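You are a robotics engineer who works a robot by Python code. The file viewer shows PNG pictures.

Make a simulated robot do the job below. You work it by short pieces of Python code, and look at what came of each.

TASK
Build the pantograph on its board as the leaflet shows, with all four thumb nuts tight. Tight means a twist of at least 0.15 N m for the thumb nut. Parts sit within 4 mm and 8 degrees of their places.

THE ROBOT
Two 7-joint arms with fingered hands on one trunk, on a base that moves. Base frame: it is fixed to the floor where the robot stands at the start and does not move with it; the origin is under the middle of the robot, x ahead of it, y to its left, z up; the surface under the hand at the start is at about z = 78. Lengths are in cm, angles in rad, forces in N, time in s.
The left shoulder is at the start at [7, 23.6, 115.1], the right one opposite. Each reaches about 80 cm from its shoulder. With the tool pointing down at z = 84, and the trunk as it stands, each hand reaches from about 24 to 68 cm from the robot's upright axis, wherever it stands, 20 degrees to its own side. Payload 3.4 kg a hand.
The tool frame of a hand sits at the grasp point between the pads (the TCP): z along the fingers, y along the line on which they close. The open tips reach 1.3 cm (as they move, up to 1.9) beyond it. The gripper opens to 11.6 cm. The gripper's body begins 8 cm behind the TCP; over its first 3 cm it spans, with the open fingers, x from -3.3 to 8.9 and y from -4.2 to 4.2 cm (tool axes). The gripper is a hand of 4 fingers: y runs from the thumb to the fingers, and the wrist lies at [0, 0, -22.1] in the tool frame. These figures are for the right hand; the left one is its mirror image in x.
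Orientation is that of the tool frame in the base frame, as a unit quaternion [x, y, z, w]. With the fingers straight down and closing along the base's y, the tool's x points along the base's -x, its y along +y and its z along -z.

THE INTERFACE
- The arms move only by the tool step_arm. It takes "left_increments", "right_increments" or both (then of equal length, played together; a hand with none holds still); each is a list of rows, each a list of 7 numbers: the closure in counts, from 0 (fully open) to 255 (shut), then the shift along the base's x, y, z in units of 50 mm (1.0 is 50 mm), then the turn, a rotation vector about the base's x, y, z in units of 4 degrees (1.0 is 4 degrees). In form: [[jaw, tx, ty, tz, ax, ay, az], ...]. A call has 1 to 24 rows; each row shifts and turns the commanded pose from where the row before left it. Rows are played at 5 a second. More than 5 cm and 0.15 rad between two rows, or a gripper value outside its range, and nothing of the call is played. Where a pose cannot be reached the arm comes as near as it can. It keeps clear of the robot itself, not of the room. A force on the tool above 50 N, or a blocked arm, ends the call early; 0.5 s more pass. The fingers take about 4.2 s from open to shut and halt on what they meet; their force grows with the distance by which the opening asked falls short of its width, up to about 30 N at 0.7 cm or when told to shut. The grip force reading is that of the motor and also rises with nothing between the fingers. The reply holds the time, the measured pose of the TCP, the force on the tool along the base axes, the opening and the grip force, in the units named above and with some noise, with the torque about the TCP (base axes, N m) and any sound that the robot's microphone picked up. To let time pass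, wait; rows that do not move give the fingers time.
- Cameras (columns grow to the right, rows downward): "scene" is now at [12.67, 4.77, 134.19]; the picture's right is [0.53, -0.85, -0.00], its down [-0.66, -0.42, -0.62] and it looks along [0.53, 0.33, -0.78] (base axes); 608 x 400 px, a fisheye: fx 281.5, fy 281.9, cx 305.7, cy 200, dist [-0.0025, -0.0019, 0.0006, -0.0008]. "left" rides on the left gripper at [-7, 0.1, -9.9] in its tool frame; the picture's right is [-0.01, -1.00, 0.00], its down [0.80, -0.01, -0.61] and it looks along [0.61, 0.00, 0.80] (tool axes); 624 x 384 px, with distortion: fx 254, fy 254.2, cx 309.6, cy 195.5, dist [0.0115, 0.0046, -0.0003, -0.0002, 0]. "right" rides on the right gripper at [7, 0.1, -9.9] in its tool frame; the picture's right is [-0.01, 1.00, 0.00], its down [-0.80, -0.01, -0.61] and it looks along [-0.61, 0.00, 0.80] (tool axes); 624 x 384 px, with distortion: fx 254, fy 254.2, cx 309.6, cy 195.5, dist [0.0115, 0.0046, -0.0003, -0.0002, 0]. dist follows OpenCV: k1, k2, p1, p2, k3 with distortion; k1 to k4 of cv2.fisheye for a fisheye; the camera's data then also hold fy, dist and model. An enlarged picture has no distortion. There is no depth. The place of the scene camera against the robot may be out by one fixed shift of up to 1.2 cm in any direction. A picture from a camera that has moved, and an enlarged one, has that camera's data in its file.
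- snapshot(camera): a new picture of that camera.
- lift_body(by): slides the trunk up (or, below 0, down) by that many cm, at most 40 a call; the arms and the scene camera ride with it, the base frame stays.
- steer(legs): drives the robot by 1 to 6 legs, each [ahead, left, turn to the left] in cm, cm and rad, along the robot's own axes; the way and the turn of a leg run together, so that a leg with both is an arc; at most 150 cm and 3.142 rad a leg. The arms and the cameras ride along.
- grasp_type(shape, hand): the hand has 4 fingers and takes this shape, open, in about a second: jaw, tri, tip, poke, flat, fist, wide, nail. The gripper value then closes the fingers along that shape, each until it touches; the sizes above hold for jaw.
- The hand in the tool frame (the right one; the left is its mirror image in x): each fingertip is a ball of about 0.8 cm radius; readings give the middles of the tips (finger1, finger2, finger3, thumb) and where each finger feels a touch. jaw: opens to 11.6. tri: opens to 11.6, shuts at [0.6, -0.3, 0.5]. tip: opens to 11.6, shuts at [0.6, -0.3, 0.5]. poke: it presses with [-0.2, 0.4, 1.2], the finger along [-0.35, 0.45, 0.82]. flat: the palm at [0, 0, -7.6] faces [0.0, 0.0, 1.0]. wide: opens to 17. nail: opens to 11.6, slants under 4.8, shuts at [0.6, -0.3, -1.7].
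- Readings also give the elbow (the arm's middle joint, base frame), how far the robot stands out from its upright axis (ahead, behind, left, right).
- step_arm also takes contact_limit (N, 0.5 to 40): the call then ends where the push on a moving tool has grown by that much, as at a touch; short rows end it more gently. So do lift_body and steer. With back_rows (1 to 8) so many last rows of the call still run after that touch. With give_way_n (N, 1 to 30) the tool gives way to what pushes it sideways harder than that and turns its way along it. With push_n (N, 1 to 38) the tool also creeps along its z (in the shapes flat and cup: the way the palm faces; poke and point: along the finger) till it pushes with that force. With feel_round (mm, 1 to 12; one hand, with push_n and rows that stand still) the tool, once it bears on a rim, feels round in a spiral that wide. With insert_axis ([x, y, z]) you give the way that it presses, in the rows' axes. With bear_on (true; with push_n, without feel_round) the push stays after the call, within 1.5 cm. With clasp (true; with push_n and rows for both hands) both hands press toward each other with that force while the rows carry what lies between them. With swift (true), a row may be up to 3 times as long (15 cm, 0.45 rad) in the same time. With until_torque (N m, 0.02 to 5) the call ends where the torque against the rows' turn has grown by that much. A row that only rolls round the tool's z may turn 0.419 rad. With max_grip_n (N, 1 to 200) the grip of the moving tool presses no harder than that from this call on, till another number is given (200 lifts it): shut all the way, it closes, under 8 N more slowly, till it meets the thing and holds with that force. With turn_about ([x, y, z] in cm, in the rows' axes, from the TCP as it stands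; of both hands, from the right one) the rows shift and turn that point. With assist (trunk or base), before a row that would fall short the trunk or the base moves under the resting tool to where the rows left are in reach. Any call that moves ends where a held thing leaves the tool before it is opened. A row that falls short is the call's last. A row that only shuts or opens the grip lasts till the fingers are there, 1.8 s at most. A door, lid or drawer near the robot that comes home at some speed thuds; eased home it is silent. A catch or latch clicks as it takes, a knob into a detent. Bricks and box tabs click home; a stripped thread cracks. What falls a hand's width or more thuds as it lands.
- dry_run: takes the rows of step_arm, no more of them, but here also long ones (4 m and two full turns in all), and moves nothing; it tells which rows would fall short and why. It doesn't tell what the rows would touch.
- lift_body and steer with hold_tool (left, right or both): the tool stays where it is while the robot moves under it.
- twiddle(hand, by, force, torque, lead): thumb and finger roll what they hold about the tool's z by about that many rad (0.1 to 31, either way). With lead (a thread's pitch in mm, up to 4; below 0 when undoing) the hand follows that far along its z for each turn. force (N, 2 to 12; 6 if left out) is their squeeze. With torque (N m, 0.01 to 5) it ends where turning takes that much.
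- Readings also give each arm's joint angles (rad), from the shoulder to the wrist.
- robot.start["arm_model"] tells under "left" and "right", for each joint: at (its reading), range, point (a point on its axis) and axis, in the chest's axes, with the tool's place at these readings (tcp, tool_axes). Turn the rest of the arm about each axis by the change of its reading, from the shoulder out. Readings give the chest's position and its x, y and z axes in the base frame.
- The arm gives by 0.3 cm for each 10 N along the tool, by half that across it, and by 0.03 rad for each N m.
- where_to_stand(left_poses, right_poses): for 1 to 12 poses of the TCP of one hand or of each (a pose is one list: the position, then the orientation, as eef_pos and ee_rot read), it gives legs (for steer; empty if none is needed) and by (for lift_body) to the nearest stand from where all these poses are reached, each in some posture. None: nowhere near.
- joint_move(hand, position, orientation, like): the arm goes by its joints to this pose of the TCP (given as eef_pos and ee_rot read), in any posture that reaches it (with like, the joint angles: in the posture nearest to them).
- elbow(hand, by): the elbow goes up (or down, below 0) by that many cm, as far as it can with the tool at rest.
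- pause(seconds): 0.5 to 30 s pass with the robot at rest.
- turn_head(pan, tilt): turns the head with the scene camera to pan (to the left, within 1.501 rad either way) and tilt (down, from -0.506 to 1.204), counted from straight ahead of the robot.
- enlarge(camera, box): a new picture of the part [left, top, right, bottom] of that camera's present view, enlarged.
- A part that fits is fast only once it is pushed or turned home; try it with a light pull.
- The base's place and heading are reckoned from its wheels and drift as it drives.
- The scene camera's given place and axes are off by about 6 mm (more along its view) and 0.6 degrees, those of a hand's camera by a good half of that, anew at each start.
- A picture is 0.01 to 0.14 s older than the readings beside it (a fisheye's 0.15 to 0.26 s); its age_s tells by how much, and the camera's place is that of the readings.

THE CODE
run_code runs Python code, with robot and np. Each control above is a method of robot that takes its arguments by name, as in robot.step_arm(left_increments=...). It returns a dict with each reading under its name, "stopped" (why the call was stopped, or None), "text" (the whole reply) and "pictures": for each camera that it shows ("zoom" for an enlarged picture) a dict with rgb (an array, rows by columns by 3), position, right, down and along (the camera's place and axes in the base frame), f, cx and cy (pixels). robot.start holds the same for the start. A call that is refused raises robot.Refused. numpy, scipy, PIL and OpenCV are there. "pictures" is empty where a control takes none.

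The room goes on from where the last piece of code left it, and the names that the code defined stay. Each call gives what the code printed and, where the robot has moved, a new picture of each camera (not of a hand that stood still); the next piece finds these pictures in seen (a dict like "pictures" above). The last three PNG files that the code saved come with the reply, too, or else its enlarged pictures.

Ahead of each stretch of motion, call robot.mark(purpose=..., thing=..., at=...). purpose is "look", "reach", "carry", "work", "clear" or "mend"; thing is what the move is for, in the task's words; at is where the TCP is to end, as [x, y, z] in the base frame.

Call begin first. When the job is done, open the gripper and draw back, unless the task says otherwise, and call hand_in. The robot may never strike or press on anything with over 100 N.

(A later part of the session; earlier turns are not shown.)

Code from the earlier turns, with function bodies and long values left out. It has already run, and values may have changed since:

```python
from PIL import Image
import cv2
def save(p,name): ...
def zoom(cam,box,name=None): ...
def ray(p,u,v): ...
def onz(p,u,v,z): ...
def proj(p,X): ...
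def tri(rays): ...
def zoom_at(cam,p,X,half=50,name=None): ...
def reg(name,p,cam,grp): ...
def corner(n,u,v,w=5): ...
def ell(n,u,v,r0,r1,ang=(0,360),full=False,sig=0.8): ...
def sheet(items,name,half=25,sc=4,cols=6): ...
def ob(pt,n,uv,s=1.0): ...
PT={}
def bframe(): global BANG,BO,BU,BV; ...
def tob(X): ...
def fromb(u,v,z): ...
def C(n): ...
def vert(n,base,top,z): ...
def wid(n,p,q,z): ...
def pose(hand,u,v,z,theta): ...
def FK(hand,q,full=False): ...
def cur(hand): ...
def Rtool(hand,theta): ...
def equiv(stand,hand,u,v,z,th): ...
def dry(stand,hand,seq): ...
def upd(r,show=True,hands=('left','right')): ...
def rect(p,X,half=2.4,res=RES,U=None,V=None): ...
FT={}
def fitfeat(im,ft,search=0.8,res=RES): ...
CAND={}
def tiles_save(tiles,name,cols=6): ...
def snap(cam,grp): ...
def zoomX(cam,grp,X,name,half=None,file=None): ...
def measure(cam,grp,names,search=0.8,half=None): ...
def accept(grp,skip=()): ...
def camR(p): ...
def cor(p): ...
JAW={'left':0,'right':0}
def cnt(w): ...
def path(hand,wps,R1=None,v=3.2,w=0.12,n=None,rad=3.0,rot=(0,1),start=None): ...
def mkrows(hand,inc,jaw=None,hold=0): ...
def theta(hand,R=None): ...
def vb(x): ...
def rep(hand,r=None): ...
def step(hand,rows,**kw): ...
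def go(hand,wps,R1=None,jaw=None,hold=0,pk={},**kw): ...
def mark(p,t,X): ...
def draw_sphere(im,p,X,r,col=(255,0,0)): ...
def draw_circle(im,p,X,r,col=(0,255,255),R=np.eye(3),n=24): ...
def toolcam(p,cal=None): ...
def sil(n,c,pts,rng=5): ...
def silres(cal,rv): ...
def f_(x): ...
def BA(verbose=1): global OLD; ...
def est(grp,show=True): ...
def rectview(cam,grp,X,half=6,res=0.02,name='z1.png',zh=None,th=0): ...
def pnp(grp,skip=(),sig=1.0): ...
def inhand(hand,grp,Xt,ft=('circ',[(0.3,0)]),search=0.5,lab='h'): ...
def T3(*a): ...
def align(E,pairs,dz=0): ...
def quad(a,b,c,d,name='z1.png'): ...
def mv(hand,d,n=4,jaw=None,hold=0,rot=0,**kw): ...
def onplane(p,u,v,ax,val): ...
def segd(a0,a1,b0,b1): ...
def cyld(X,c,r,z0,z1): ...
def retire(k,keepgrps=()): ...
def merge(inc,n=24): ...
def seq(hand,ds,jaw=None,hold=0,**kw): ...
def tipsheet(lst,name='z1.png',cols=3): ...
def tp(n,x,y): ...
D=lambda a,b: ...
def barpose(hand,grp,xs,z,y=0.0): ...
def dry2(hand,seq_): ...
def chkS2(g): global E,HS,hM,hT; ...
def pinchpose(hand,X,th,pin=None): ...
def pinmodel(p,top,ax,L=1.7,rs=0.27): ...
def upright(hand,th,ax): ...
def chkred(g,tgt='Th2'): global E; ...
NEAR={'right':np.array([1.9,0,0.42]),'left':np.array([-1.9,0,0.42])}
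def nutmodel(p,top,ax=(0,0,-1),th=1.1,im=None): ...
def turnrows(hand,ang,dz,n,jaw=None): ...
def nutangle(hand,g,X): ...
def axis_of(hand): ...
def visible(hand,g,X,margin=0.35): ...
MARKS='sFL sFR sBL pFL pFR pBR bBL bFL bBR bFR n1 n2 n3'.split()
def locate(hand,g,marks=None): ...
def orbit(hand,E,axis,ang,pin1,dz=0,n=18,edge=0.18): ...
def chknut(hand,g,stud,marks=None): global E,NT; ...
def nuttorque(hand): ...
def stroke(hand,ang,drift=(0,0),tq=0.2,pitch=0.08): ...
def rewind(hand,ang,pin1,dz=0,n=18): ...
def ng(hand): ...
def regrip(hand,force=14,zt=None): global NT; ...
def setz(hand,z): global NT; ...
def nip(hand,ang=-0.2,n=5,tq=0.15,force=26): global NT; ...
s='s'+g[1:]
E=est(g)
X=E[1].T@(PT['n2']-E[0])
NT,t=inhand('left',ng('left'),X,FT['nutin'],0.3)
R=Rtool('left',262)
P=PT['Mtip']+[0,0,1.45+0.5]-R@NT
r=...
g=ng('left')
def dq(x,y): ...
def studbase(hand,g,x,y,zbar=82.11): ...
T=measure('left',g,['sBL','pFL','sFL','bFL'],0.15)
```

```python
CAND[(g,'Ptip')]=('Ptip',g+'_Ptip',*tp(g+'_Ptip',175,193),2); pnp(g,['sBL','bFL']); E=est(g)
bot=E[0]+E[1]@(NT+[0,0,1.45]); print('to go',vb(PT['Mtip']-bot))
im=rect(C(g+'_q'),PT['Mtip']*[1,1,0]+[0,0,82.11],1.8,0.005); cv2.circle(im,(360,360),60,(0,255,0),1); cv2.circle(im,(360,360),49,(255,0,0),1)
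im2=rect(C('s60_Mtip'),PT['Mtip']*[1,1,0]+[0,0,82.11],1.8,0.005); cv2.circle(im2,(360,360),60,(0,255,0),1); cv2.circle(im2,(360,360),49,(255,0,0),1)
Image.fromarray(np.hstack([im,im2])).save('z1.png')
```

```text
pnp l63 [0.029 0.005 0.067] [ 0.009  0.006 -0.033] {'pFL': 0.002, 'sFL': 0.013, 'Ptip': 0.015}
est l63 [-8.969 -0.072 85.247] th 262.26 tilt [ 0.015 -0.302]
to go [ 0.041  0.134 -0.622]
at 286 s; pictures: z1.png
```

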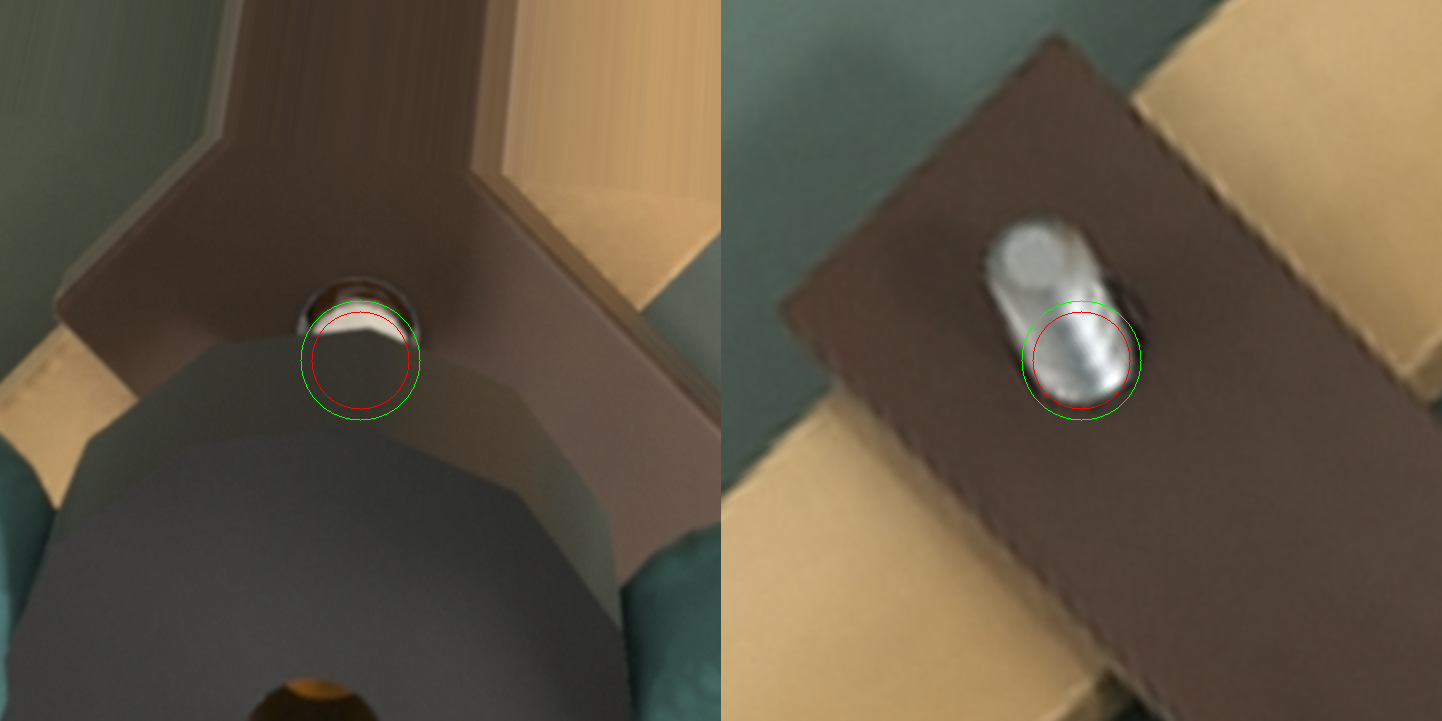

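```python
CAND.clear()
r=seq('left',[(0.04,0.13,-0.2),(0,0,-0.2),(0,0,-0.12)])
def chk2(hand,stud,extra=('Ptip',),ref=None,zbar=82.11):
    global E,g
    g=ng(hand); chknut(hand,g,stud)
    T=measure(hand,g,[k for k in extra],0.12); pnp(g); E=est(g)
    bot=E[0]+E[1]@(NT+[0,0,1.45]); print('TO GO',vb(PT[stud]-bot))
    ims=[]
    for n in [g+'_q']+([ref] if ref else []):
        im=rect(C(n),PT[stud]*[1,1,0]+[0,0,zbar],1.8,0.01); cv2.circle(im,(180,180),25,(255,0,0),1); ims.append(im[:360,:360])
    ims+= [cv2.resize(t,(360,360)) for t in T]
    Image.fromarray(np.hstack(ims)).save('z2.png'); return vb(PT[stud]-bot)
d=chk2('left','Mtip',ref='s60_Mtip')
```

```text
left t 287.3 pos [-8.921  0.289 84.74 ] th 262.15 tilt [ 0.162 -0.281] F [-0.135 -0.593  0.   ] T [-0.008 -0.019 -0.01 ] w 1.42 g 6.4 stopped None
   tips [[-1.91, 1.76, 0.38], [1.87, 0.56, 0.39], [1.89, -0.64, 0.4], [-1.92, -1.86, 0.52]] q [1.375, 0.932, -1.681, 2.295, 1.307, -1.449, 2.813] elbow [-37.951  -8.511 111.31 ] chest [9.97, -4.11, 115.24]
    {'left_touch': [[-1.8, 1.16, 0.36], None, None, [-1.82, -1.32, 0.44]], "left joints allow a turn about the tool's z of": [5.76, -0.175]}
pnp l64 [ 0.036 -0.14  -0.014] [ 0.043  0.021 -0.041] {'pFL': 0.009}
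pnp l64 [ 0.034 -0.133 -0.013] [ 0.042  0.019 -0.04 ] {'pFL': 0.008}
est l64 [-9.077  0.173 84.732] th 262.20 tilt [ 0.116 -0.204]
inhand l64_inh [-1.833 -0.044 -0.095]
nut top z 84.82 bottom [-8.782  1.978 83.371] to go [ 0.063 -0.13  -0.111] corner 0.0
pnp l64 [ 0.029 -0.18  -0.009] [0.037 0.037 0.051] {'pFL': 0.008, 'Ptip': 0.016}
est l64 [-9.074  0.207 84.701] th 262.14 tilt [ 0.184 -0.218]
TO GO [ 0.056 -0.163 -0.08 ]
at 287 s; pictures: scene, left, s.png, z1.png, z2.png
```

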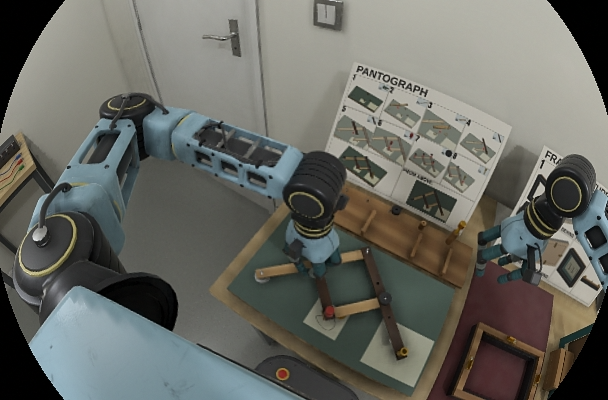

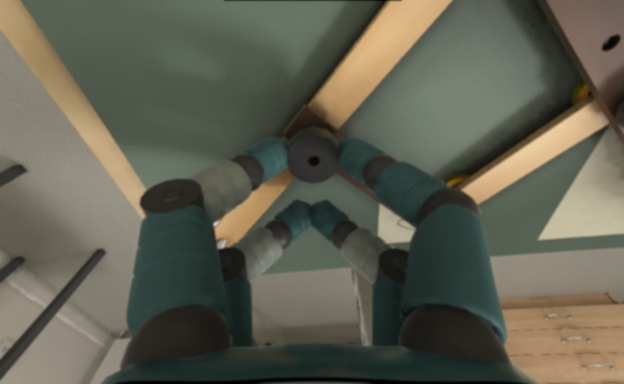

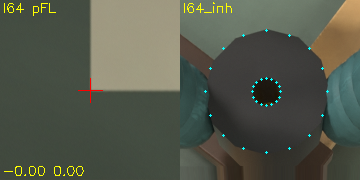

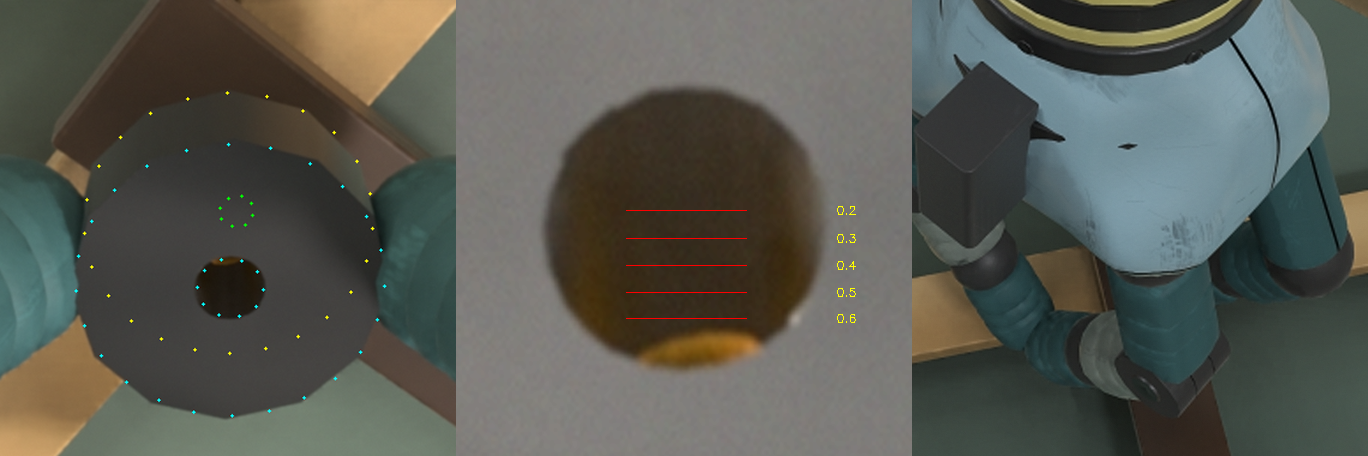

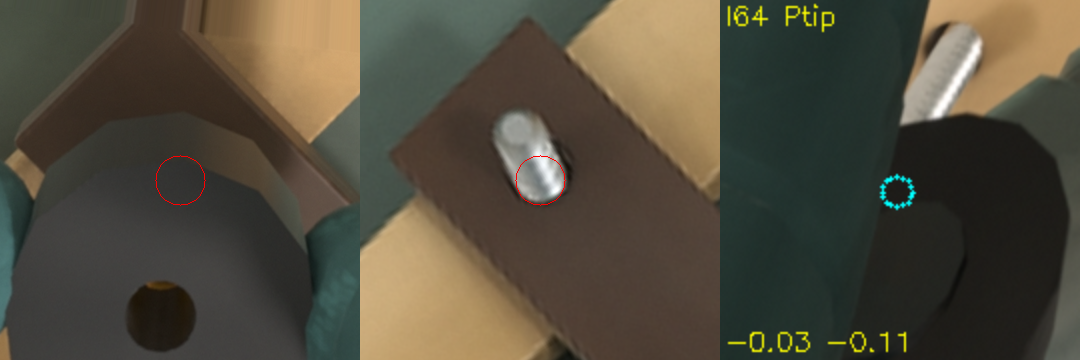

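```python
CAND.clear()
r=seq('left',[(-0.06,-0.02,-0.03)]+[(0,0,-0.125)]*9,contact_limit=2)
g=ng('left'); d=chknut('left',g,'Mtip')
```

```text
left t 290.3 pos [-8.941  0.319 83.57 ] th 262.15 tilt [ 0.162 -0.281] F [ 0.088 -0.576  1.4  ] T [ 0.046 -0.019 -0.01 ] w 1.54 g 4.2 stopped stopped in row 10 (left hand): the force on the tool changed by as much as was asked; the commanded pose now lies on the row's line, as far along as the tool got
   tips [[-1.91, 1.76, 0.38], [1.87, 0.56, 0.39], [1.89, -0.64, 0.4], [-1.87, -1.89, 0.39]] q [1.354, 0.929, -1.695, 2.281, 1.278, -1.431, 2.806] elbow [-37.905  -8.584 111.01 ] chest [9.94, -4.15, 115.24]
    {'left_touch': [[-1.8, 1.09, 0.37], None, None, [-1.69, -1.32, 0.41]], "left joints allow a turn about the tool's z of": [5.76, -0.175], 'stopped in row 10 (left hand)': "the force on the tool changed by as much as was asked; the commanded pose now lies on the row's line, as far along as the tool got"}
pnp l65 [ 0.003  0.008 -0.005] [-0.003  0.003  0.003] {'pFL': 0.001}
pnp l65 [ 0.003  0.007 -0.004] [-0.003  0.003  0.002] {'pFL': 0.001}
est l65 [-9.026  0.156 83.646] th 262.21 tilt [ 0.093 -0.163]
inhand l65_inh [-1.741 -0.02  -0.095]
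nut top z 83.74 bottom [-8.768  1.875 82.287] to go [ 0.049 -0.026  0.973] corner 0.0
at 290 s; pictures: scene, left, s.png, z1.png
```

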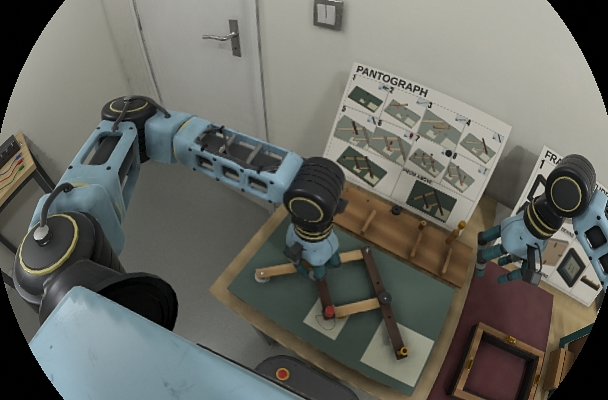

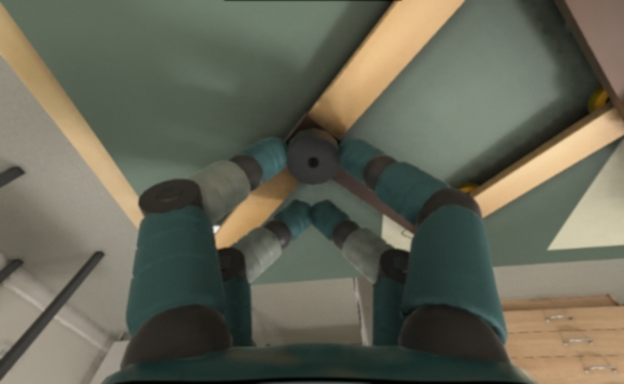

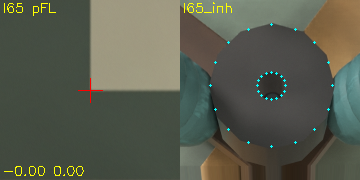

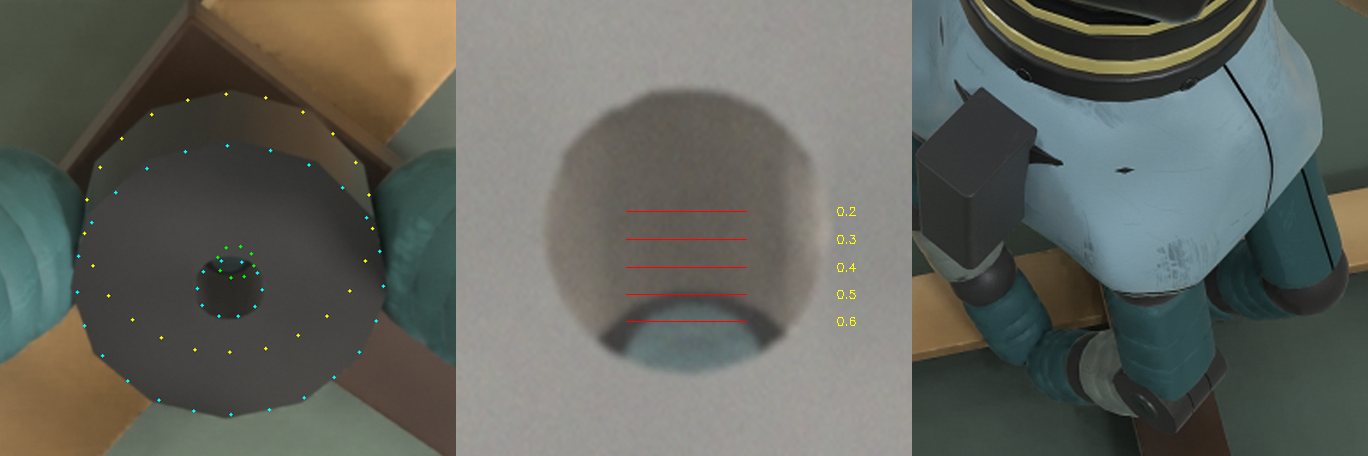

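```python
CAND.clear(); setz('left',-0.18); print(NT)
print(robot.dry_run(left_increments=turnrows('left',-5.6,-0.07,20),turn_about=axis_of('left'))['text'].split('\n')[0])
mark('work','thumb nut',cur('left')[0])
r=stroke('left',-5.6,pitch=0.1,tq=0.15)
g=ng('left'); d=chknut('left',g,'Mtip')
```

```text
[-1.79  -0.018 -0.18 ]
every row is in reach
left t 295.3 pos [-9.064  3.678 83.65 ] th 101.64 tilt [-0.011 -0.114] F [-0.304 -0.74   0.4  ] T [-0.002 -0.032  0.03 ] w 1.33 g 7.1 stopped None
   tips [[-1.86, 1.77, 0.48], [1.87, 0.56, 0.39], [1.89, -0.64, 0.4], [-1.85, -1.81, 0.36]] q [1.503, 0.869, -1.817, 2.155, 1.365, -1.349, -0.058] elbow [-37.169  -7.027 113.45 ] chest [9.98, -4.04, 115.2]
    {'left_touch': [[-1.83, 1.21, 0.41], None, None, [-1.93, -1.04, 0.38]], "left joints allow a turn about the tool's z of": [2.967, -3.142]}
   torque about nut 0.038
left t 300.4 pos [-7.791  0.539 83.54 ] th 301.16 tilt [-0.097 -0.237] F [1.12  0.621 0.5  ] T [-0.028 -0.042  0.04 ] w 1.35 g 7.4 stopped None
   tips [[-1.86, 1.77, 0.48], [1.87, 0.56, 0.39], [1.89, -0.64, 0.4], [-1.77, -1.85, 0.43]] q [1.632, 0.829, -1.977, 2.258, 1.368, -1.267, -2.724] elbow [-36.382  -6.085 115.59 ] chest [10.0, -4.34, 115.33]
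    {'left_touch': [[-1.77, 1.11, 0.36], None, None, [-1.73, -1.21, 0.45]], "left joints allow a turn about the tool's z of": [0.175, -5.76]}
   torque about nut 0.063
pnp l66 [-0.025  0.066  0.061] [-0.069  0.098 -0.066] {'sFR': 0.161, 'pBR': 0.047, 'bFL': 0.035}
pnp l66 [-0.019  0.065  0.077] [-0.064  0.105 -0.072] {'sFR': 0.136, 'pBR': 0.046, 'bFL': 0.034}
est l66 [-7.931  0.243 83.598] th 301.28 tilt [ 0.047 -0.342]
inhand l66_inh [-1.832 -0.006 -0.18 ]
nut top z 83.77 bottom [-8.876  1.804 82.318] to go [0.157 0.044 0.942] corner 11.0
at 300 s; pictures: scene, left, s.png, z1.png
```

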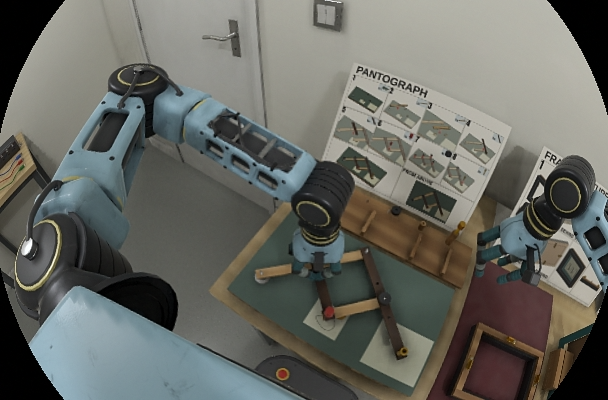

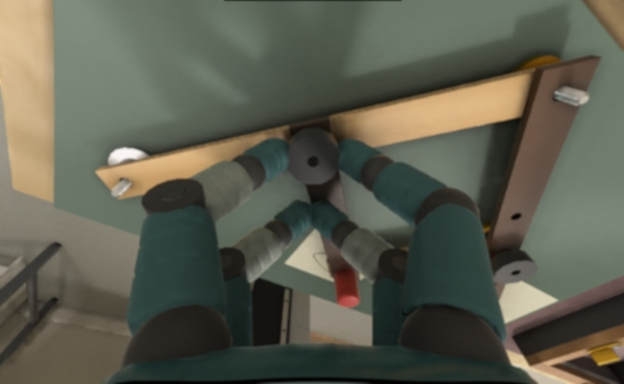

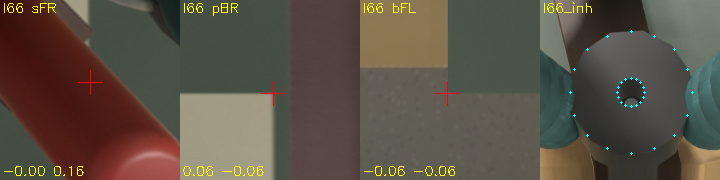

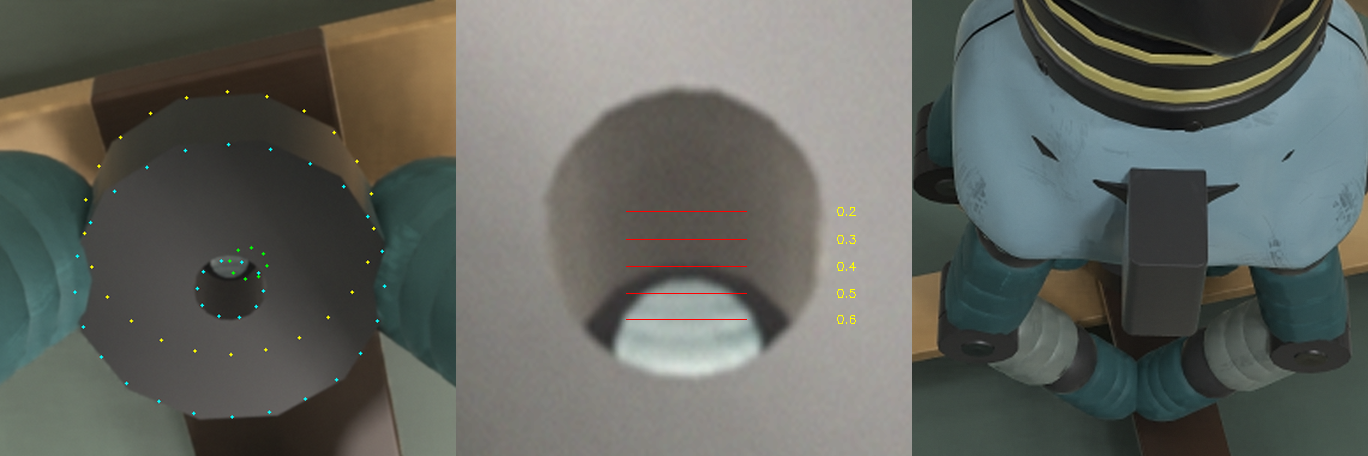

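```python
CAND.clear(); MARKS.remove('sFR')
def rundown(hand,nmax=3,ang=5.6):
    global E,NT
    for i in range(nmax):
        E=cur(hand); rewind(hand,ang,NEAR[hand],dz=0.0)
        regrip(hand,18)
        r=stroke(hand,-ang,pitch=0.09,tq=0.15)
        NT,t=inhand(hand,ng(hand),NT,FT['nutin'],0.28)
        if r['stopped']: break
setz('left',-0.1)
rundown('left')
g=ng('left'); d=chknut('left',g,'Mtip')
```

```text
left t 305.5 pos [-8.911 -0.082 83.61 ] th 261.81 tilt [ 0.05  -0.251] F [ 0.353  0.071 -0.3  ] T [-0.02  0.03  0.01] w 3.75 g 0.2 stopped None
   tips [[-1.95, 2.67, 0.45], [1.85, 2.6, 0.38], [1.91, -2.65, 0.36], [-1.81, -2.75, 0.52]] q [1.337, 0.93, -1.676, 2.286, 1.272, -1.443, 2.805] elbow [-37.856  -8.648 110.74 ] chest [9.95, -4.1, 115.26]
    {"left joints allow a turn about the tool's z of": [5.76, -0.175]}
inhand l67_inh [-1.918  0.07  -0.1  ]
left t 308.0 pos [-8.911 -0.082 83.59 ] th 261.68 tilt [ 0.05  -0.251] F [-0.2   -1.539 -0.6  ] T [-0.004 -0.009 -0.05 ] w 1.37 g 18.5 stopped None
   tips [[-1.83, 1.75, 0.44], [1.9, 0.58, 0.46], [1.91, -0.41, 0.36], [-1.75, -1.45, 0.34]] q [1.335, 0.93, -1.677, 2.286, 1.272, -1.443, 2.803] elbow [-37.853  -8.562 110.28 ] chest [9.95, -4.1, 115.26]
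    {'left_mean force': [-0.12, -0.23, -0.11], 'left_touch': [[-1.75, 1.3, 0.35], None, None, [-1.88, -0.92, 0.33]], 'right_mean force': [0.22, 0.09, -0.07], "left joints allow a turn about the tool's z of": [5.76, -0.175]}
inhand l68_inh [-1.852  0.166 -0.1  ]
left t 313.1 pos [-9.361  3.692 83.6  ] th 101.13 tilt [ 0.114 -0.011] F [ 1.724 -0.276  0.6  ] T [ 0.027 -0.065  0.06 ] w 1.32 g 18.2 stopped None
   tips [[-1.83, 1.75, 0.44], [1.9, 0.58, 0.46], [1.91, -0.41, 0.36], [-1.85, -1.56, 0.34]] q [1.511, 0.881, -1.826, 2.159, 1.367, -1.342, -0.075] elbow [-37.225  -7.058 113.56 ] chest [9.99, -4.12, 115.27]
    {'left_touch': [[-1.72, 1.3, 0.43], None, None, [-1.92, -1.01, 0.3]], "left joints allow a turn about the tool's z of": [2.967, -3.142]}
   torque about nut 0.031
left t 318.2 pos [-7.658  0.441 83.66 ] th 301.06 tilt [ 0.123 -0.106] F [ 0.816 -0.119  0.4  ] T [-0.008 -0.019  0.01 ] w 1.31 g 17.6 stopped None
   tips [[-1.9, 1.74, 0.34], [1.9, 0.58, 0.46], [1.91, -0.41, 0.36], [-1.95, -1.62, 0.45]] q [1.628, 0.826, -1.976, 2.258, 1.367, -1.267, -2.721] elbow [-35.957  -6.13  115.32 ] chest [9.96, -4.07, 115.39]
    {'left_touch': [[-1.88, 1.24, 0.25], None, None, [-1.82, -1.13, 0.46]], "left joints allow a turn about the tool's z of": [0.175, -5.76]}
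   torque about nut 0.021
inhand l69_inh [-1.888  0.092 -0.1  ]
left t 323.3 pos [-9.201  0.134 83.68 ] th 261.68 tilt [-0.08   0.141] F [0.522 0.218 0.5  ] T [-0.041  0.006 -0.01 ] w 3.75 g 0.2 stopped None
   tips [[-1.93, 2.62, 0.54], [1.93, 2.6, 0.35], [1.85, -2.63, 0.53], [-1.92, -2.58, 0.3]] q [1.351, 0.934, -1.695, 2.288, 1.269, -1.435, 2.805] elbow [-38.009  -8.704 111.08 ] chest [9.94, -4.26, 115.23]
    {"left joints allow a turn about the tool's z of": [5.76, -0.175]}
inhand l70_inh [-1.948 -0.096 -0.1  ]
left t 325.8 pos [-9.122  0.167 83.49 ] th 261.57 tilt [-0.221  0.061] F [-0.355  1.767  0.5  ] T [-0.011  0.026 -0.02 ] w 1.81 g 17.9 stopped None
   tips [[-1.89, 1.46, 0.38], [1.88, 0.78, 0.28], [1.89, -0.21, 0.18], [-1.87, -1.72, 0.27]] q [1.351, 0.932, -1.696, 2.286, 1.269, -1.435, 2.803] elbow [-38.011  -8.551 111.13 ] chest [9.94, -4.24, 115.23]
    {'left_mean force': [0.23, 0.0, 0.12], 'left_touch': [[-1.81, 1.04, 0.37], None, None, [-2.01, -1.39, 0.32]], 'right_mean force': [-0.06, -0.13, 0.01], "left joints allow a turn about the tool's z of": [5.76, -0.175]}
inhand l71_inh [-1.86  -0.154 -0.1  ]
left t 330.7 pos [-8.891  3.758 83.56 ] th 101.13 tilt [0.125 0.103] F [ 0.811 -0.657 -0.1  ] T [ 0.009 -0.004  0.04 ] w 1.75 g 17.9 stopped None
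   tips [[-1.89, 1.46, 0.38], [1.88, 0.78, 0.28], [1.89, -0.21, 0.18], [-1.87, -1.79, 0.37]] q [1.499, 0.864, -1.815, 2.15, 1.361, -1.344, -0.066] elbow [-36.626  -7.153 113.12 ] chest [9.95, -4.25, 115.18]
    {'left_touch': [[-1.78, 0.95, 0.4], None, None, [-2.03, -1.28, 0.33]], "left joints allow a turn about the tool's z of": [2.967, -3.142]}
   torque about nut 0.026
left t 335.5 pos [-7.989  0.242 83.54 ] th 300.65 tilt [-0.123  0.106] F [-0.24   0.206 -0.4  ] T [-0.005  0.013  0.05 ] w 1.75 g 18.1 stopped None
   tips [[-1.89, 1.46, 0.38], [1.88, 0.78, 0.28], [1.89, -0.21, 0.18], [-1.96, -1.94, 0.32]] q [1.625, 0.836, -1.97, 2.271, 1.356, -1.276, -2.724] elbow [-36.132  -6.372 115.38 ] chest [9.95, -4.25, 115.28]
    {'left_touch': [[-1.78, 0.98, 0.38], None, None, [-1.99, -1.35, 0.32]], "left joints allow a turn about the tool's z of": [0.175, -5.76]}
   torque about nut 0.048
inhand l72_inh [-1.846 -0.176 -0.1  ]
left t 340.8 pos [-9.002  0.117 83.5  ] th 261.57 tilt [-0.191  0.171] F [-0.773  0.75   0.   ] T [-0.039 -0.016 -0.04 ] w 3.7 g 0.1 stopped None
   tips [[-1.86, 2.67, 0.46], [1.9, 2.65, 0.42], [1.95, -2.46, 0.61], [-1.86, -2.65, 0.52]] q [1.339, 0.929, -1.684, 2.288, 1.262, -1.442, 2.805] elbow [-37.865  -8.46  110.51 ] chest [9.93, -4.25, 115.19]
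    {"left joints allow a turn about the tool's z of": [5.76, -0.175]}
inhand l73_inh [-1.85  -0.024 -0.1  ]
left t 342.9 pos [-8.971  0.061 83.49 ] th 261.34 tilt [-0.11   0.031] F [ 0.904 -0.695  0.6  ] T [-0.033  0.024  0.02 ] w 1.44 g 18.4 stopped None
   tips [[-1.94, 1.76, 0.45], [1.92, 0.45, 0.29], [1.95, -0.47, 0.31], [-1.91, -1.59, 0.4]] q [1.339, 0.93, -1.684, 2.288, 1.264, -1.442, 2.803] elbow [-37.865  -8.46  110.51 ] chest [9.94, -4.26, 115.19]
    {'left_mean force': [-0.03, -0.11, -0.09], 'left_touch': [[-1.81, 1.33, 0.36], None, None, [-2.02, -1.18, 0.34]], 'right_mean force': [-0.01, 0.13, -0.11], "left joints allow a turn about the tool's z of": [5.76, -0.175]}
inhand l74_inh [-1.862  0.104 -0.1  ]
left t 347.8 pos [-9.267  3.631 83.61 ] th 101.03 tilt [ 0.103 -0.125] F [ 0.055 -0.13   0.2  ] T [ 0.048 -0.041  0.07 ] w 1.44 g 17.9 stopped None
   tips [[-1.94, 1.76, 0.45], [1.92, 0.45, 0.29], [1.95, -0.47, 0.31], [-1.9, -1.53, 0.25]] q [1.506, 0.876, -1.82, 2.157, 1.368, -1.346, -0.079] elbow [-36.797  -7.018 113.36 ] chest [9.96, -4.28, 115.21]
    {'left_touch': [[-1.79, 1.22, 0.31], None, None, [-2.0, -1.14, 0.43]], "left joints allow a turn about the tool's z of": [2.967, -3.142]}
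   torque about nut 0.070
left t 350.8 pos [-6.949  2.615 83.59 ] th 19.66 tilt [ 0.075 -0.245] F [-0.102 -1.039  0.6  ] T [-0.022 -0.002  0.18 ] w 1.44 g 18.3 stopped stopped in row 12 (left hand): the torque grew by the amount asked; the commanded pose is now the measured one
   tips [[-1.94, 1.76, 0.45], [1.92, 0.45, 0.29], [1.95, -0.47, 0.31], [-1.93, -1.47, 0.29]] q [1.562, 0.796, -1.881, 2.169, 1.386, -1.311, -1.407] elbow [-35.115  -5.633 114.1  ] chest [10.01, -4.04, 115.1]
    {'left_touch': [[-1.92, 1.32, 0.37], None, None, [-1.95, -0.95, 0.36]], "left joints allow a turn about the tool's z of": [1.571, -4.363], 'stopped in row 12 (left hand)': 'the torque grew by the amount asked; the commanded pose is now the measured one'}
   torque about nut 0.163
inhand l75_inh [-1.868  0.102 -0.1  ]
pnp l76 [0. 0. 0.] [0. 0. 0.] {}
pnp l76 [0. 0. 0.] [0. 0. 0.] {}
est l76 [-7.207  2.507 83.633] th 19.73 tilt [ 0.063 -0.344]
inhand l76_inh [-1.866  0.104 -0.1  ]
nut top z 83.74 bottom [-8.926  1.771 82.285] to go [0.208 0.078 0.975] corner 17.0
at 351 s; pictures: scene, left, s.png, z1.png
```

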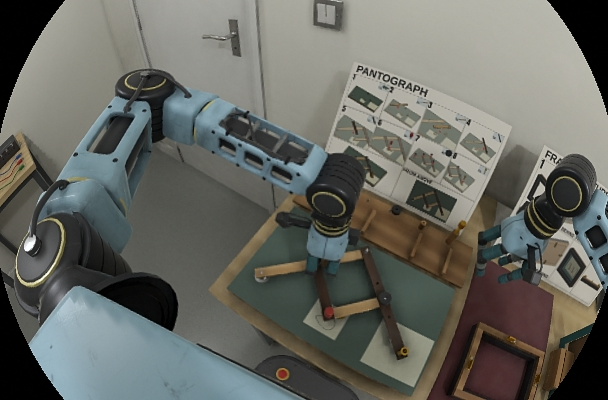

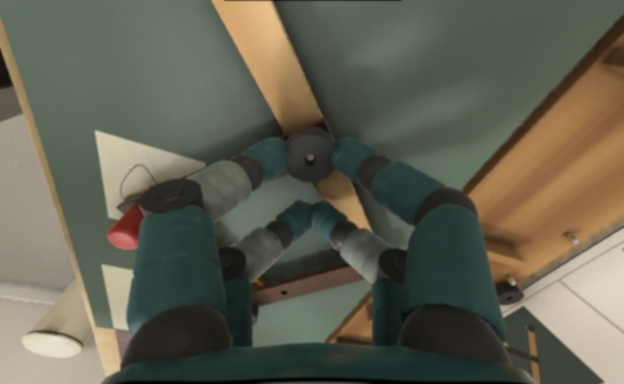

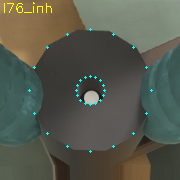

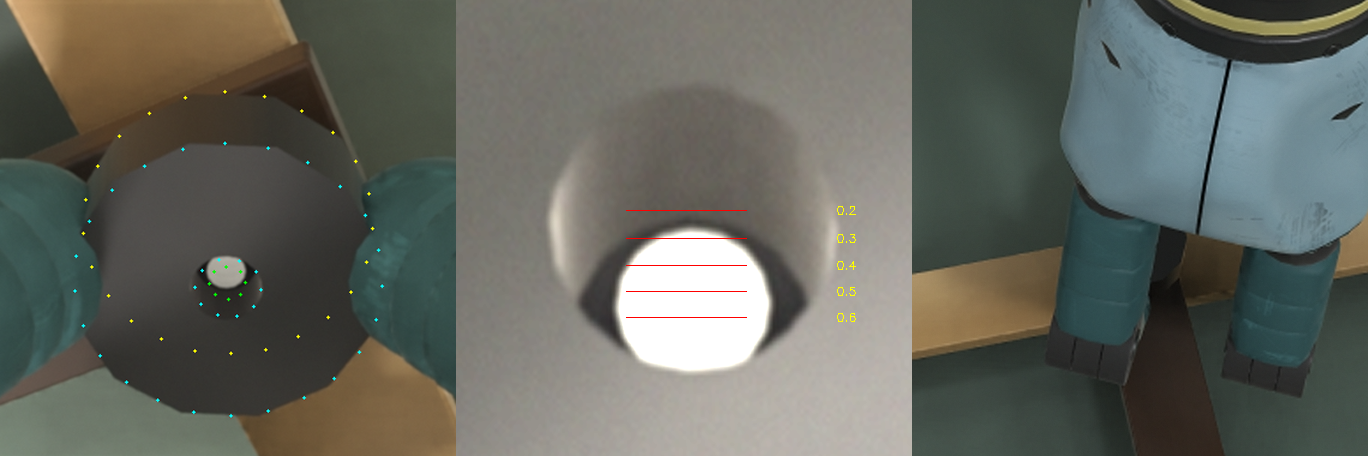

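```python
CAND.clear()
r=nip('left',-0.13,4)
```

```text
left t 353.5 pos [-6.967  2.308 83.55 ] th 12.64 tilt [ 0.208 -0.424] F [ 1.158  0.714 -0.3  ] T [-0.024  0.021  0.26 ] w 1.45 g 26.5 stopped None
   tips [[-1.99, 1.72, 0.35], [1.92, 0.45, 0.29], [1.95, -0.47, 0.31], [-1.93, -1.47, 0.29]] q [1.562, 0.798, -1.885, 2.178, 1.386, -1.312, -1.52] elbow [-35.115  -5.633 114.1  ] chest [10.05, -4.03, 115.09]
    {'left_mean force': [0.88, 0.31, -0.04], 'left_touch': [[-1.97, 1.3, 0.44], None, None, [-1.76, -1.15, 0.28]], 'right_mean force': [-0.06, -0.1, -0.11], "left joints allow a turn about the tool's z of": [1.396, -4.538]}
   torque about nut 0.267
inhand l77_inh [-1.838  0.09  -0.1  ]
   corner 16.0
at 354 s; pictures: scene, left, s.png
```

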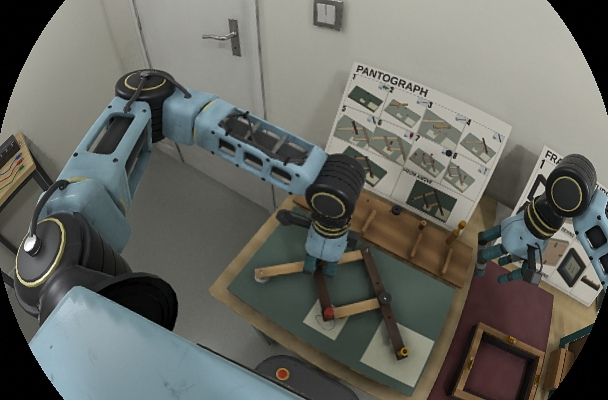

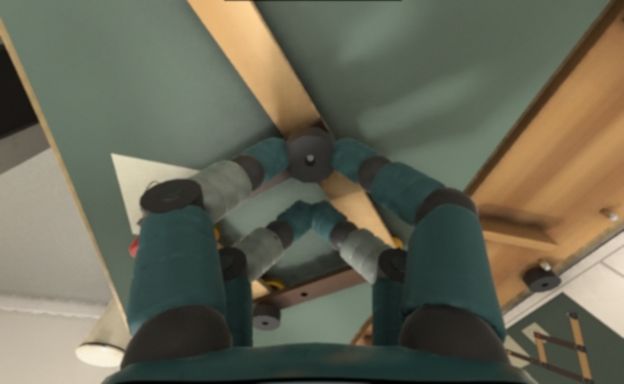

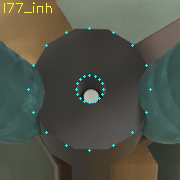

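```python
mark('clear','thumb nut',cur('left')[0]+[0,0,3])
step('left',mkrows('left',[],cnt(3.3),hold=1)+mkrows('left',path('left',[cur('left')[0]+[0,0,3]],n=3)))
P,R=pinchpose('left',PT['n3']-[0,0,0.42],0,NEAR['left'])
mark('reach','thumb nut',P)
rows=mkrows('left',path('left',[P+[0,0,6.5],P+[0,0,2.2]],R,rad=3,rot=(0,0.7)))
txt=robot.dry_run(left_increments=rows+[[JAW['left'],0,0,-0.45,0,0,0]])['text'].split('\n')[0]; print(txt); assert 'every row' in txt
step('left',rows)
g=ng('left'); T=locate('left',g,MARKS+['pen']); E=est(g); print('nut in tool',E[1].T@(PT['n3']-E[0]))
s='s'+g[1:]; PT['nM']=fromb(-8.75,1.8,83.53); FT['nM']=FT['nutin']
T+=measure('scene',s,['bFL','sFL','pFL','pFR','bBR','Q','redT','nB','nM'],0.3); tiles_save(T,'s.png',7); pnp(s,['Q','redT','nB','nM'])
tipsheet([('scene',s,'Atip'),('left',g,'Atip')],'z2.png')
```

```text
left t 355.4 pos [-6.956  2.336 86.48 ] th 12.39 tilt [ 0.133 -0.337] F [ 0.527  0.757 -0.3  ] T [-0.015  0.017  0.   ] w 3.27 g 0.2 stopped None
   tips [[-1.93, 2.54, 0.51], [1.94, 2.46, 0.55], [1.95, -2.43, 0.47], [-1.91, -2.36, 0.45]] q [1.611, 0.815, -1.833, 2.206, 1.459, -1.365, -1.536] elbow [-35.684  -5.572 115.18 ] chest [10.03, -4.05, 115.09]
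    {"left joints allow a turn about the tool's z of": [1.396, -4.538]}
every row is in reach
left t 358.5 pos [ 2.554 25.252 82.61 ] th 359.85 tilt [0.095 0.064] F [-0.788 -0.866 -1.1  ] T [-0.022  0.052 -0.03 ] w 3.27 g 0.1 stopped None
   tips [[-1.93, 2.54, 0.51], [1.9, 2.45, 0.42], [1.88, -2.52, 0.5], [-1.91, -2.36, 0.45]] q [1.45, -0.003, -1.744, 0.71, 1.621, -1.363, -2.433] elbow [-14.894   0.591 110.71 ] chest [10.0, -4.2, 114.69]
    {"left joints allow a turn about the tool's z of": [0.524, -5.411]}
pnp l78 [-0.032  0.007  0.007] [-0.009  0.011 -0.044] {'pBR': 0.006, 'n3': 0.007}
pnp l78 [-0.034  0.004  0.006] [-0.008  0.01  -0.042] {'pBR': 0.006, 'n3': 0.007}
est l78 [ 2.555 25.308 82.634] th 359.76 tilt [0.045 0.078]
nut in tool [-2.022  0.111  2.37 ]
pnp s78 [ 0.009 -0.003  0.011] [ 0.004 -0.01  -0.014] {'bFL': 0.01, 'sFL': 0.013, 'pFL': 0.004, 'pFR': 0.005, 'bBR': 0.009}
at 358 s; pictures: scene, left, s.png, z2.png
```

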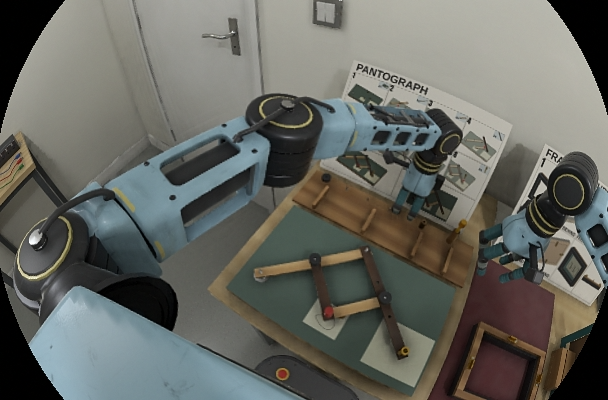

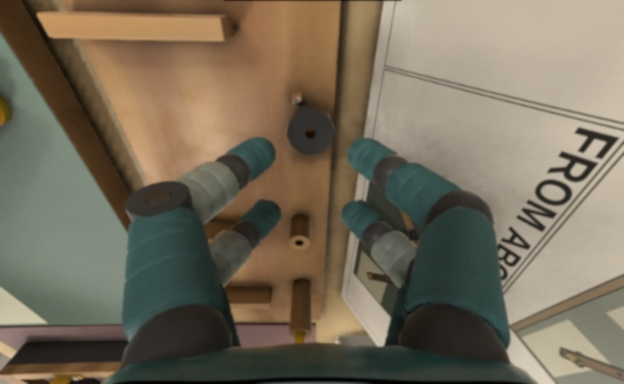

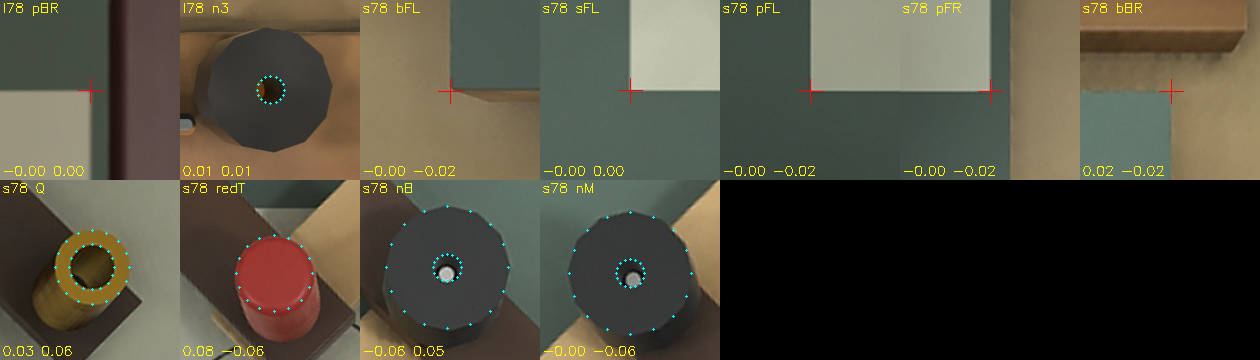

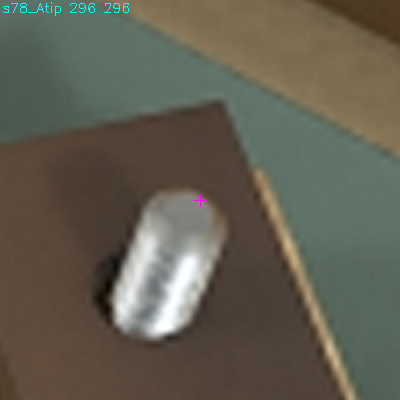

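```python
def moved(s,ks):
    for k in ks:
        o=CAND[(s,k)]; PT[k]=onz(C(o[1]),o[2],o[3],PT[k][2]); print(k,tob(PT[k]))
moved(s,['Q','nB','nM']); CAND.clear()
PT['Atip']=onz(C(s+'_Atip'),*tp(s+'_Atip',185,215),83.26); print(tob(PT['Atip'])); refA=s+'_Atip'
r=go('left',[P+0.03*BV*-1],R,pk=dict(start=E,n=6),contact_limit=2.5)
g=ng('left'); T=locate('left',g); E=est(g); X=E[1].T@(PT['n3']-E[0]); print('nut in tool',X); tiles_save(T,'s.png')
```

```text
Q [14.602 -6.009 84.1  ]
nB [ 6.834  1.717 83.5  ]
nM [-8.755  1.75  83.53 ]
[-0.95   9.465 83.26 ]
left t 360.9 pos [ 2.349 25.044 80.19 ] th 0.26 tilt [-0.095 -0.064] F [-0.429 -0.256 -0.4  ] T [ 0.017  0.015 -0.01 ] w 3.27 g 0.1 stopped None
   tips [[-1.92, 2.37, 0.36], [1.9, 2.45, 0.42], [1.88, -2.52, 0.5], [-1.91, -2.36, 0.45]] q [1.405, -0.009, -1.749, 0.693, 1.597, -1.328, -2.431] elbow [-14.603   0.483 109.67 ] chest [9.99, -4.2, 114.69]
    {"left joints allow a turn about the tool's z of": [0.524, -5.411]}
pnp l79 [-0.096  0.012  0.005] [-0.003 -0.018 -0.002] {'n3': 0.007}
pnp l79 [-0.098  0.011  0.004] [-0.003 -0.018 -0.002] {'n3': 0.007}
est l79 [ 2.368 24.944 80.155] th 0.18 tilt [ 0.015 -0.086]
nut in tool [-1.833 -0.271 -0.108]
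at 361 s; pictures: scene, left, s.png
```

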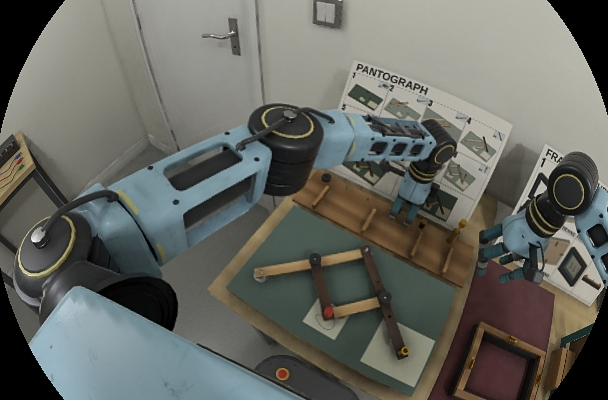

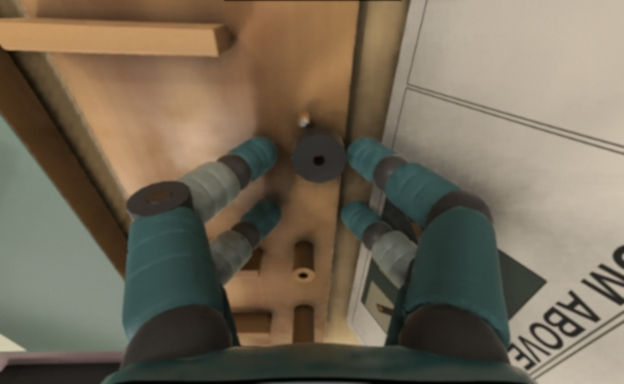

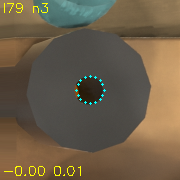

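```python
CAND.clear(); MARKS.remove('n3')
r=seq('left',[(0.06,0.22,0.05)],jaw=[JAW['left'],255],hold=2,max_grip_n=7)
E=(E[0]+0.06*BU+0.22*BV+[0,0,0.05],E[1])
NT,t=inhand('left',ng('left'),[-1.88,-0.03,-0.06],FT['nutin'],0.3)
assert r['left_touch'][0] is not None and r['left_touch'][3] is not None and r['left_touch'][1] is None and r['left_touch'][2] is None and abs(NT[0]+1.9)<0.2
R=Rtool('left',262); P=PT['Atip']+[0,0,1.45+0.3]-R@NT
mark('carry','thumb nut',P-[0,0,1.2])
inc=path('left',[E[0]+[0,0,4.5],fromb(1.5,19,86.8),np.r_[P[:2],86.8],P],None,start=E,n=24,rad=1.5)
w=np.interp(np.arange(24),[6,10,18,22],[0,1,1,0]); inc[:,5]=w/w.sum()*(262-0.18)/4; print(inc[:,5].max()*.0698)
rows=mkrows('left',inc); txt=robot.dry_run(left_increments=rows)['text'].split('\n')[0]; print(txt); assert 'every row' in txt
r=step('left',rows,swift=True)
g=ng('left'); d=chknut('left',g,'Atip',MARKS+['Q','nB','nM'])
def sidebyside(g,stud,refs,zbar=82.11):
    ims=[]
    for n in [g+'_q']+refs:
        im=rect(C(n),PT[stud]*[1,1,0]+[0,0,zbar],2.0,0.008); cv2.circle(im,(250,250),31,(255,0,0),1); ims.append(im[:500,:500])
    Image.fromarray(np.hstack(ims)).save('z2.png')
sidebyside(g,'Atip',[refA])
```

```text
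left t 363.1 pos [ 2.451 25.239 80.21 ] th 0.26 tilt [-0.095 -0.064] F [ 0.18  -0.614 -0.1  ] T [-0.035 -0.007  0.04 ] w 1.8 g 7.4 stopped None
   tips [[-1.9, 1.82, 0.41], [1.86, 0.77, 0.19], [1.85, -0.48, 0.13], [-1.93, -1.76, 0.41]] q [1.401, -0.024, -1.745, 0.658, 1.599, -1.33, -2.449] elbow [-14.14    0.584 109.49 ] chest [10.0, -4.2, 114.69]
    {'left_mean force': [0.16, -0.21, 0.28], 'left_touch': [[-1.64, 1.26, 0.39], None, None, [-2.03, -1.23, 0.39]], 'right_mean force': [-0.25, -0.21, 0.2], "left joints allow a turn about the tool's z of": [0.524, -5.411]}
inhand l80_inh [-1.804  0.004 -0.06 ]
0.38072991666666667
every row is in reach
left t 369.3 pos [-1.126  7.79  84.9  ] th 261.68 tilt [ 0.11 -0.03] F [-0.745 -0.235 -0.1  ] T [ 0.009 -0.004 -0.02 ] w 1.77 g 6.7 stopped None
   tips [[-1.9, 1.82, 0.41], [1.86, 0.77, 0.19], [1.85, -0.48, 0.13], [-1.93, -1.76, 0.41]] q [1.607, 0.536, -1.841, 1.895, 1.518, -1.319, 2.78] elbow [-29.093  -1.447 114.92 ] chest [10.0, -4.11, 114.59]
    {'left_touch': [[-1.68, 1.15, 0.39], None, None, [-2.03, -1.2, 0.41]], "left joints allow a turn about the tool's z of": [5.76, -0.175]}
pnp l81 [-0.023 -0.021 -0.044] [0.018 0.022 0.014] {'sBL': 0.012, 'pFR': 0.016, 'pBR': 0.015}
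pnp l81 [-0.035 -0.022 -0.048] [0.022 0.021 0.019] {'sBL': 0.014, 'pFR': 0.019, 'pBR': 0.018}
est l81 [-1.214  7.697 84.999] th 261.60 tilt [-0.025 -0.03 ]
inhand l81_inh [-1.812  0.02  -0.06 ]
nut top z 85.06 bottom [-0.969  9.491 83.608] to go [ 0.02  -0.027 -0.348] corner 19.0
at 369 s; pictures: scene, left, s.png, z1.png, z2.png
```

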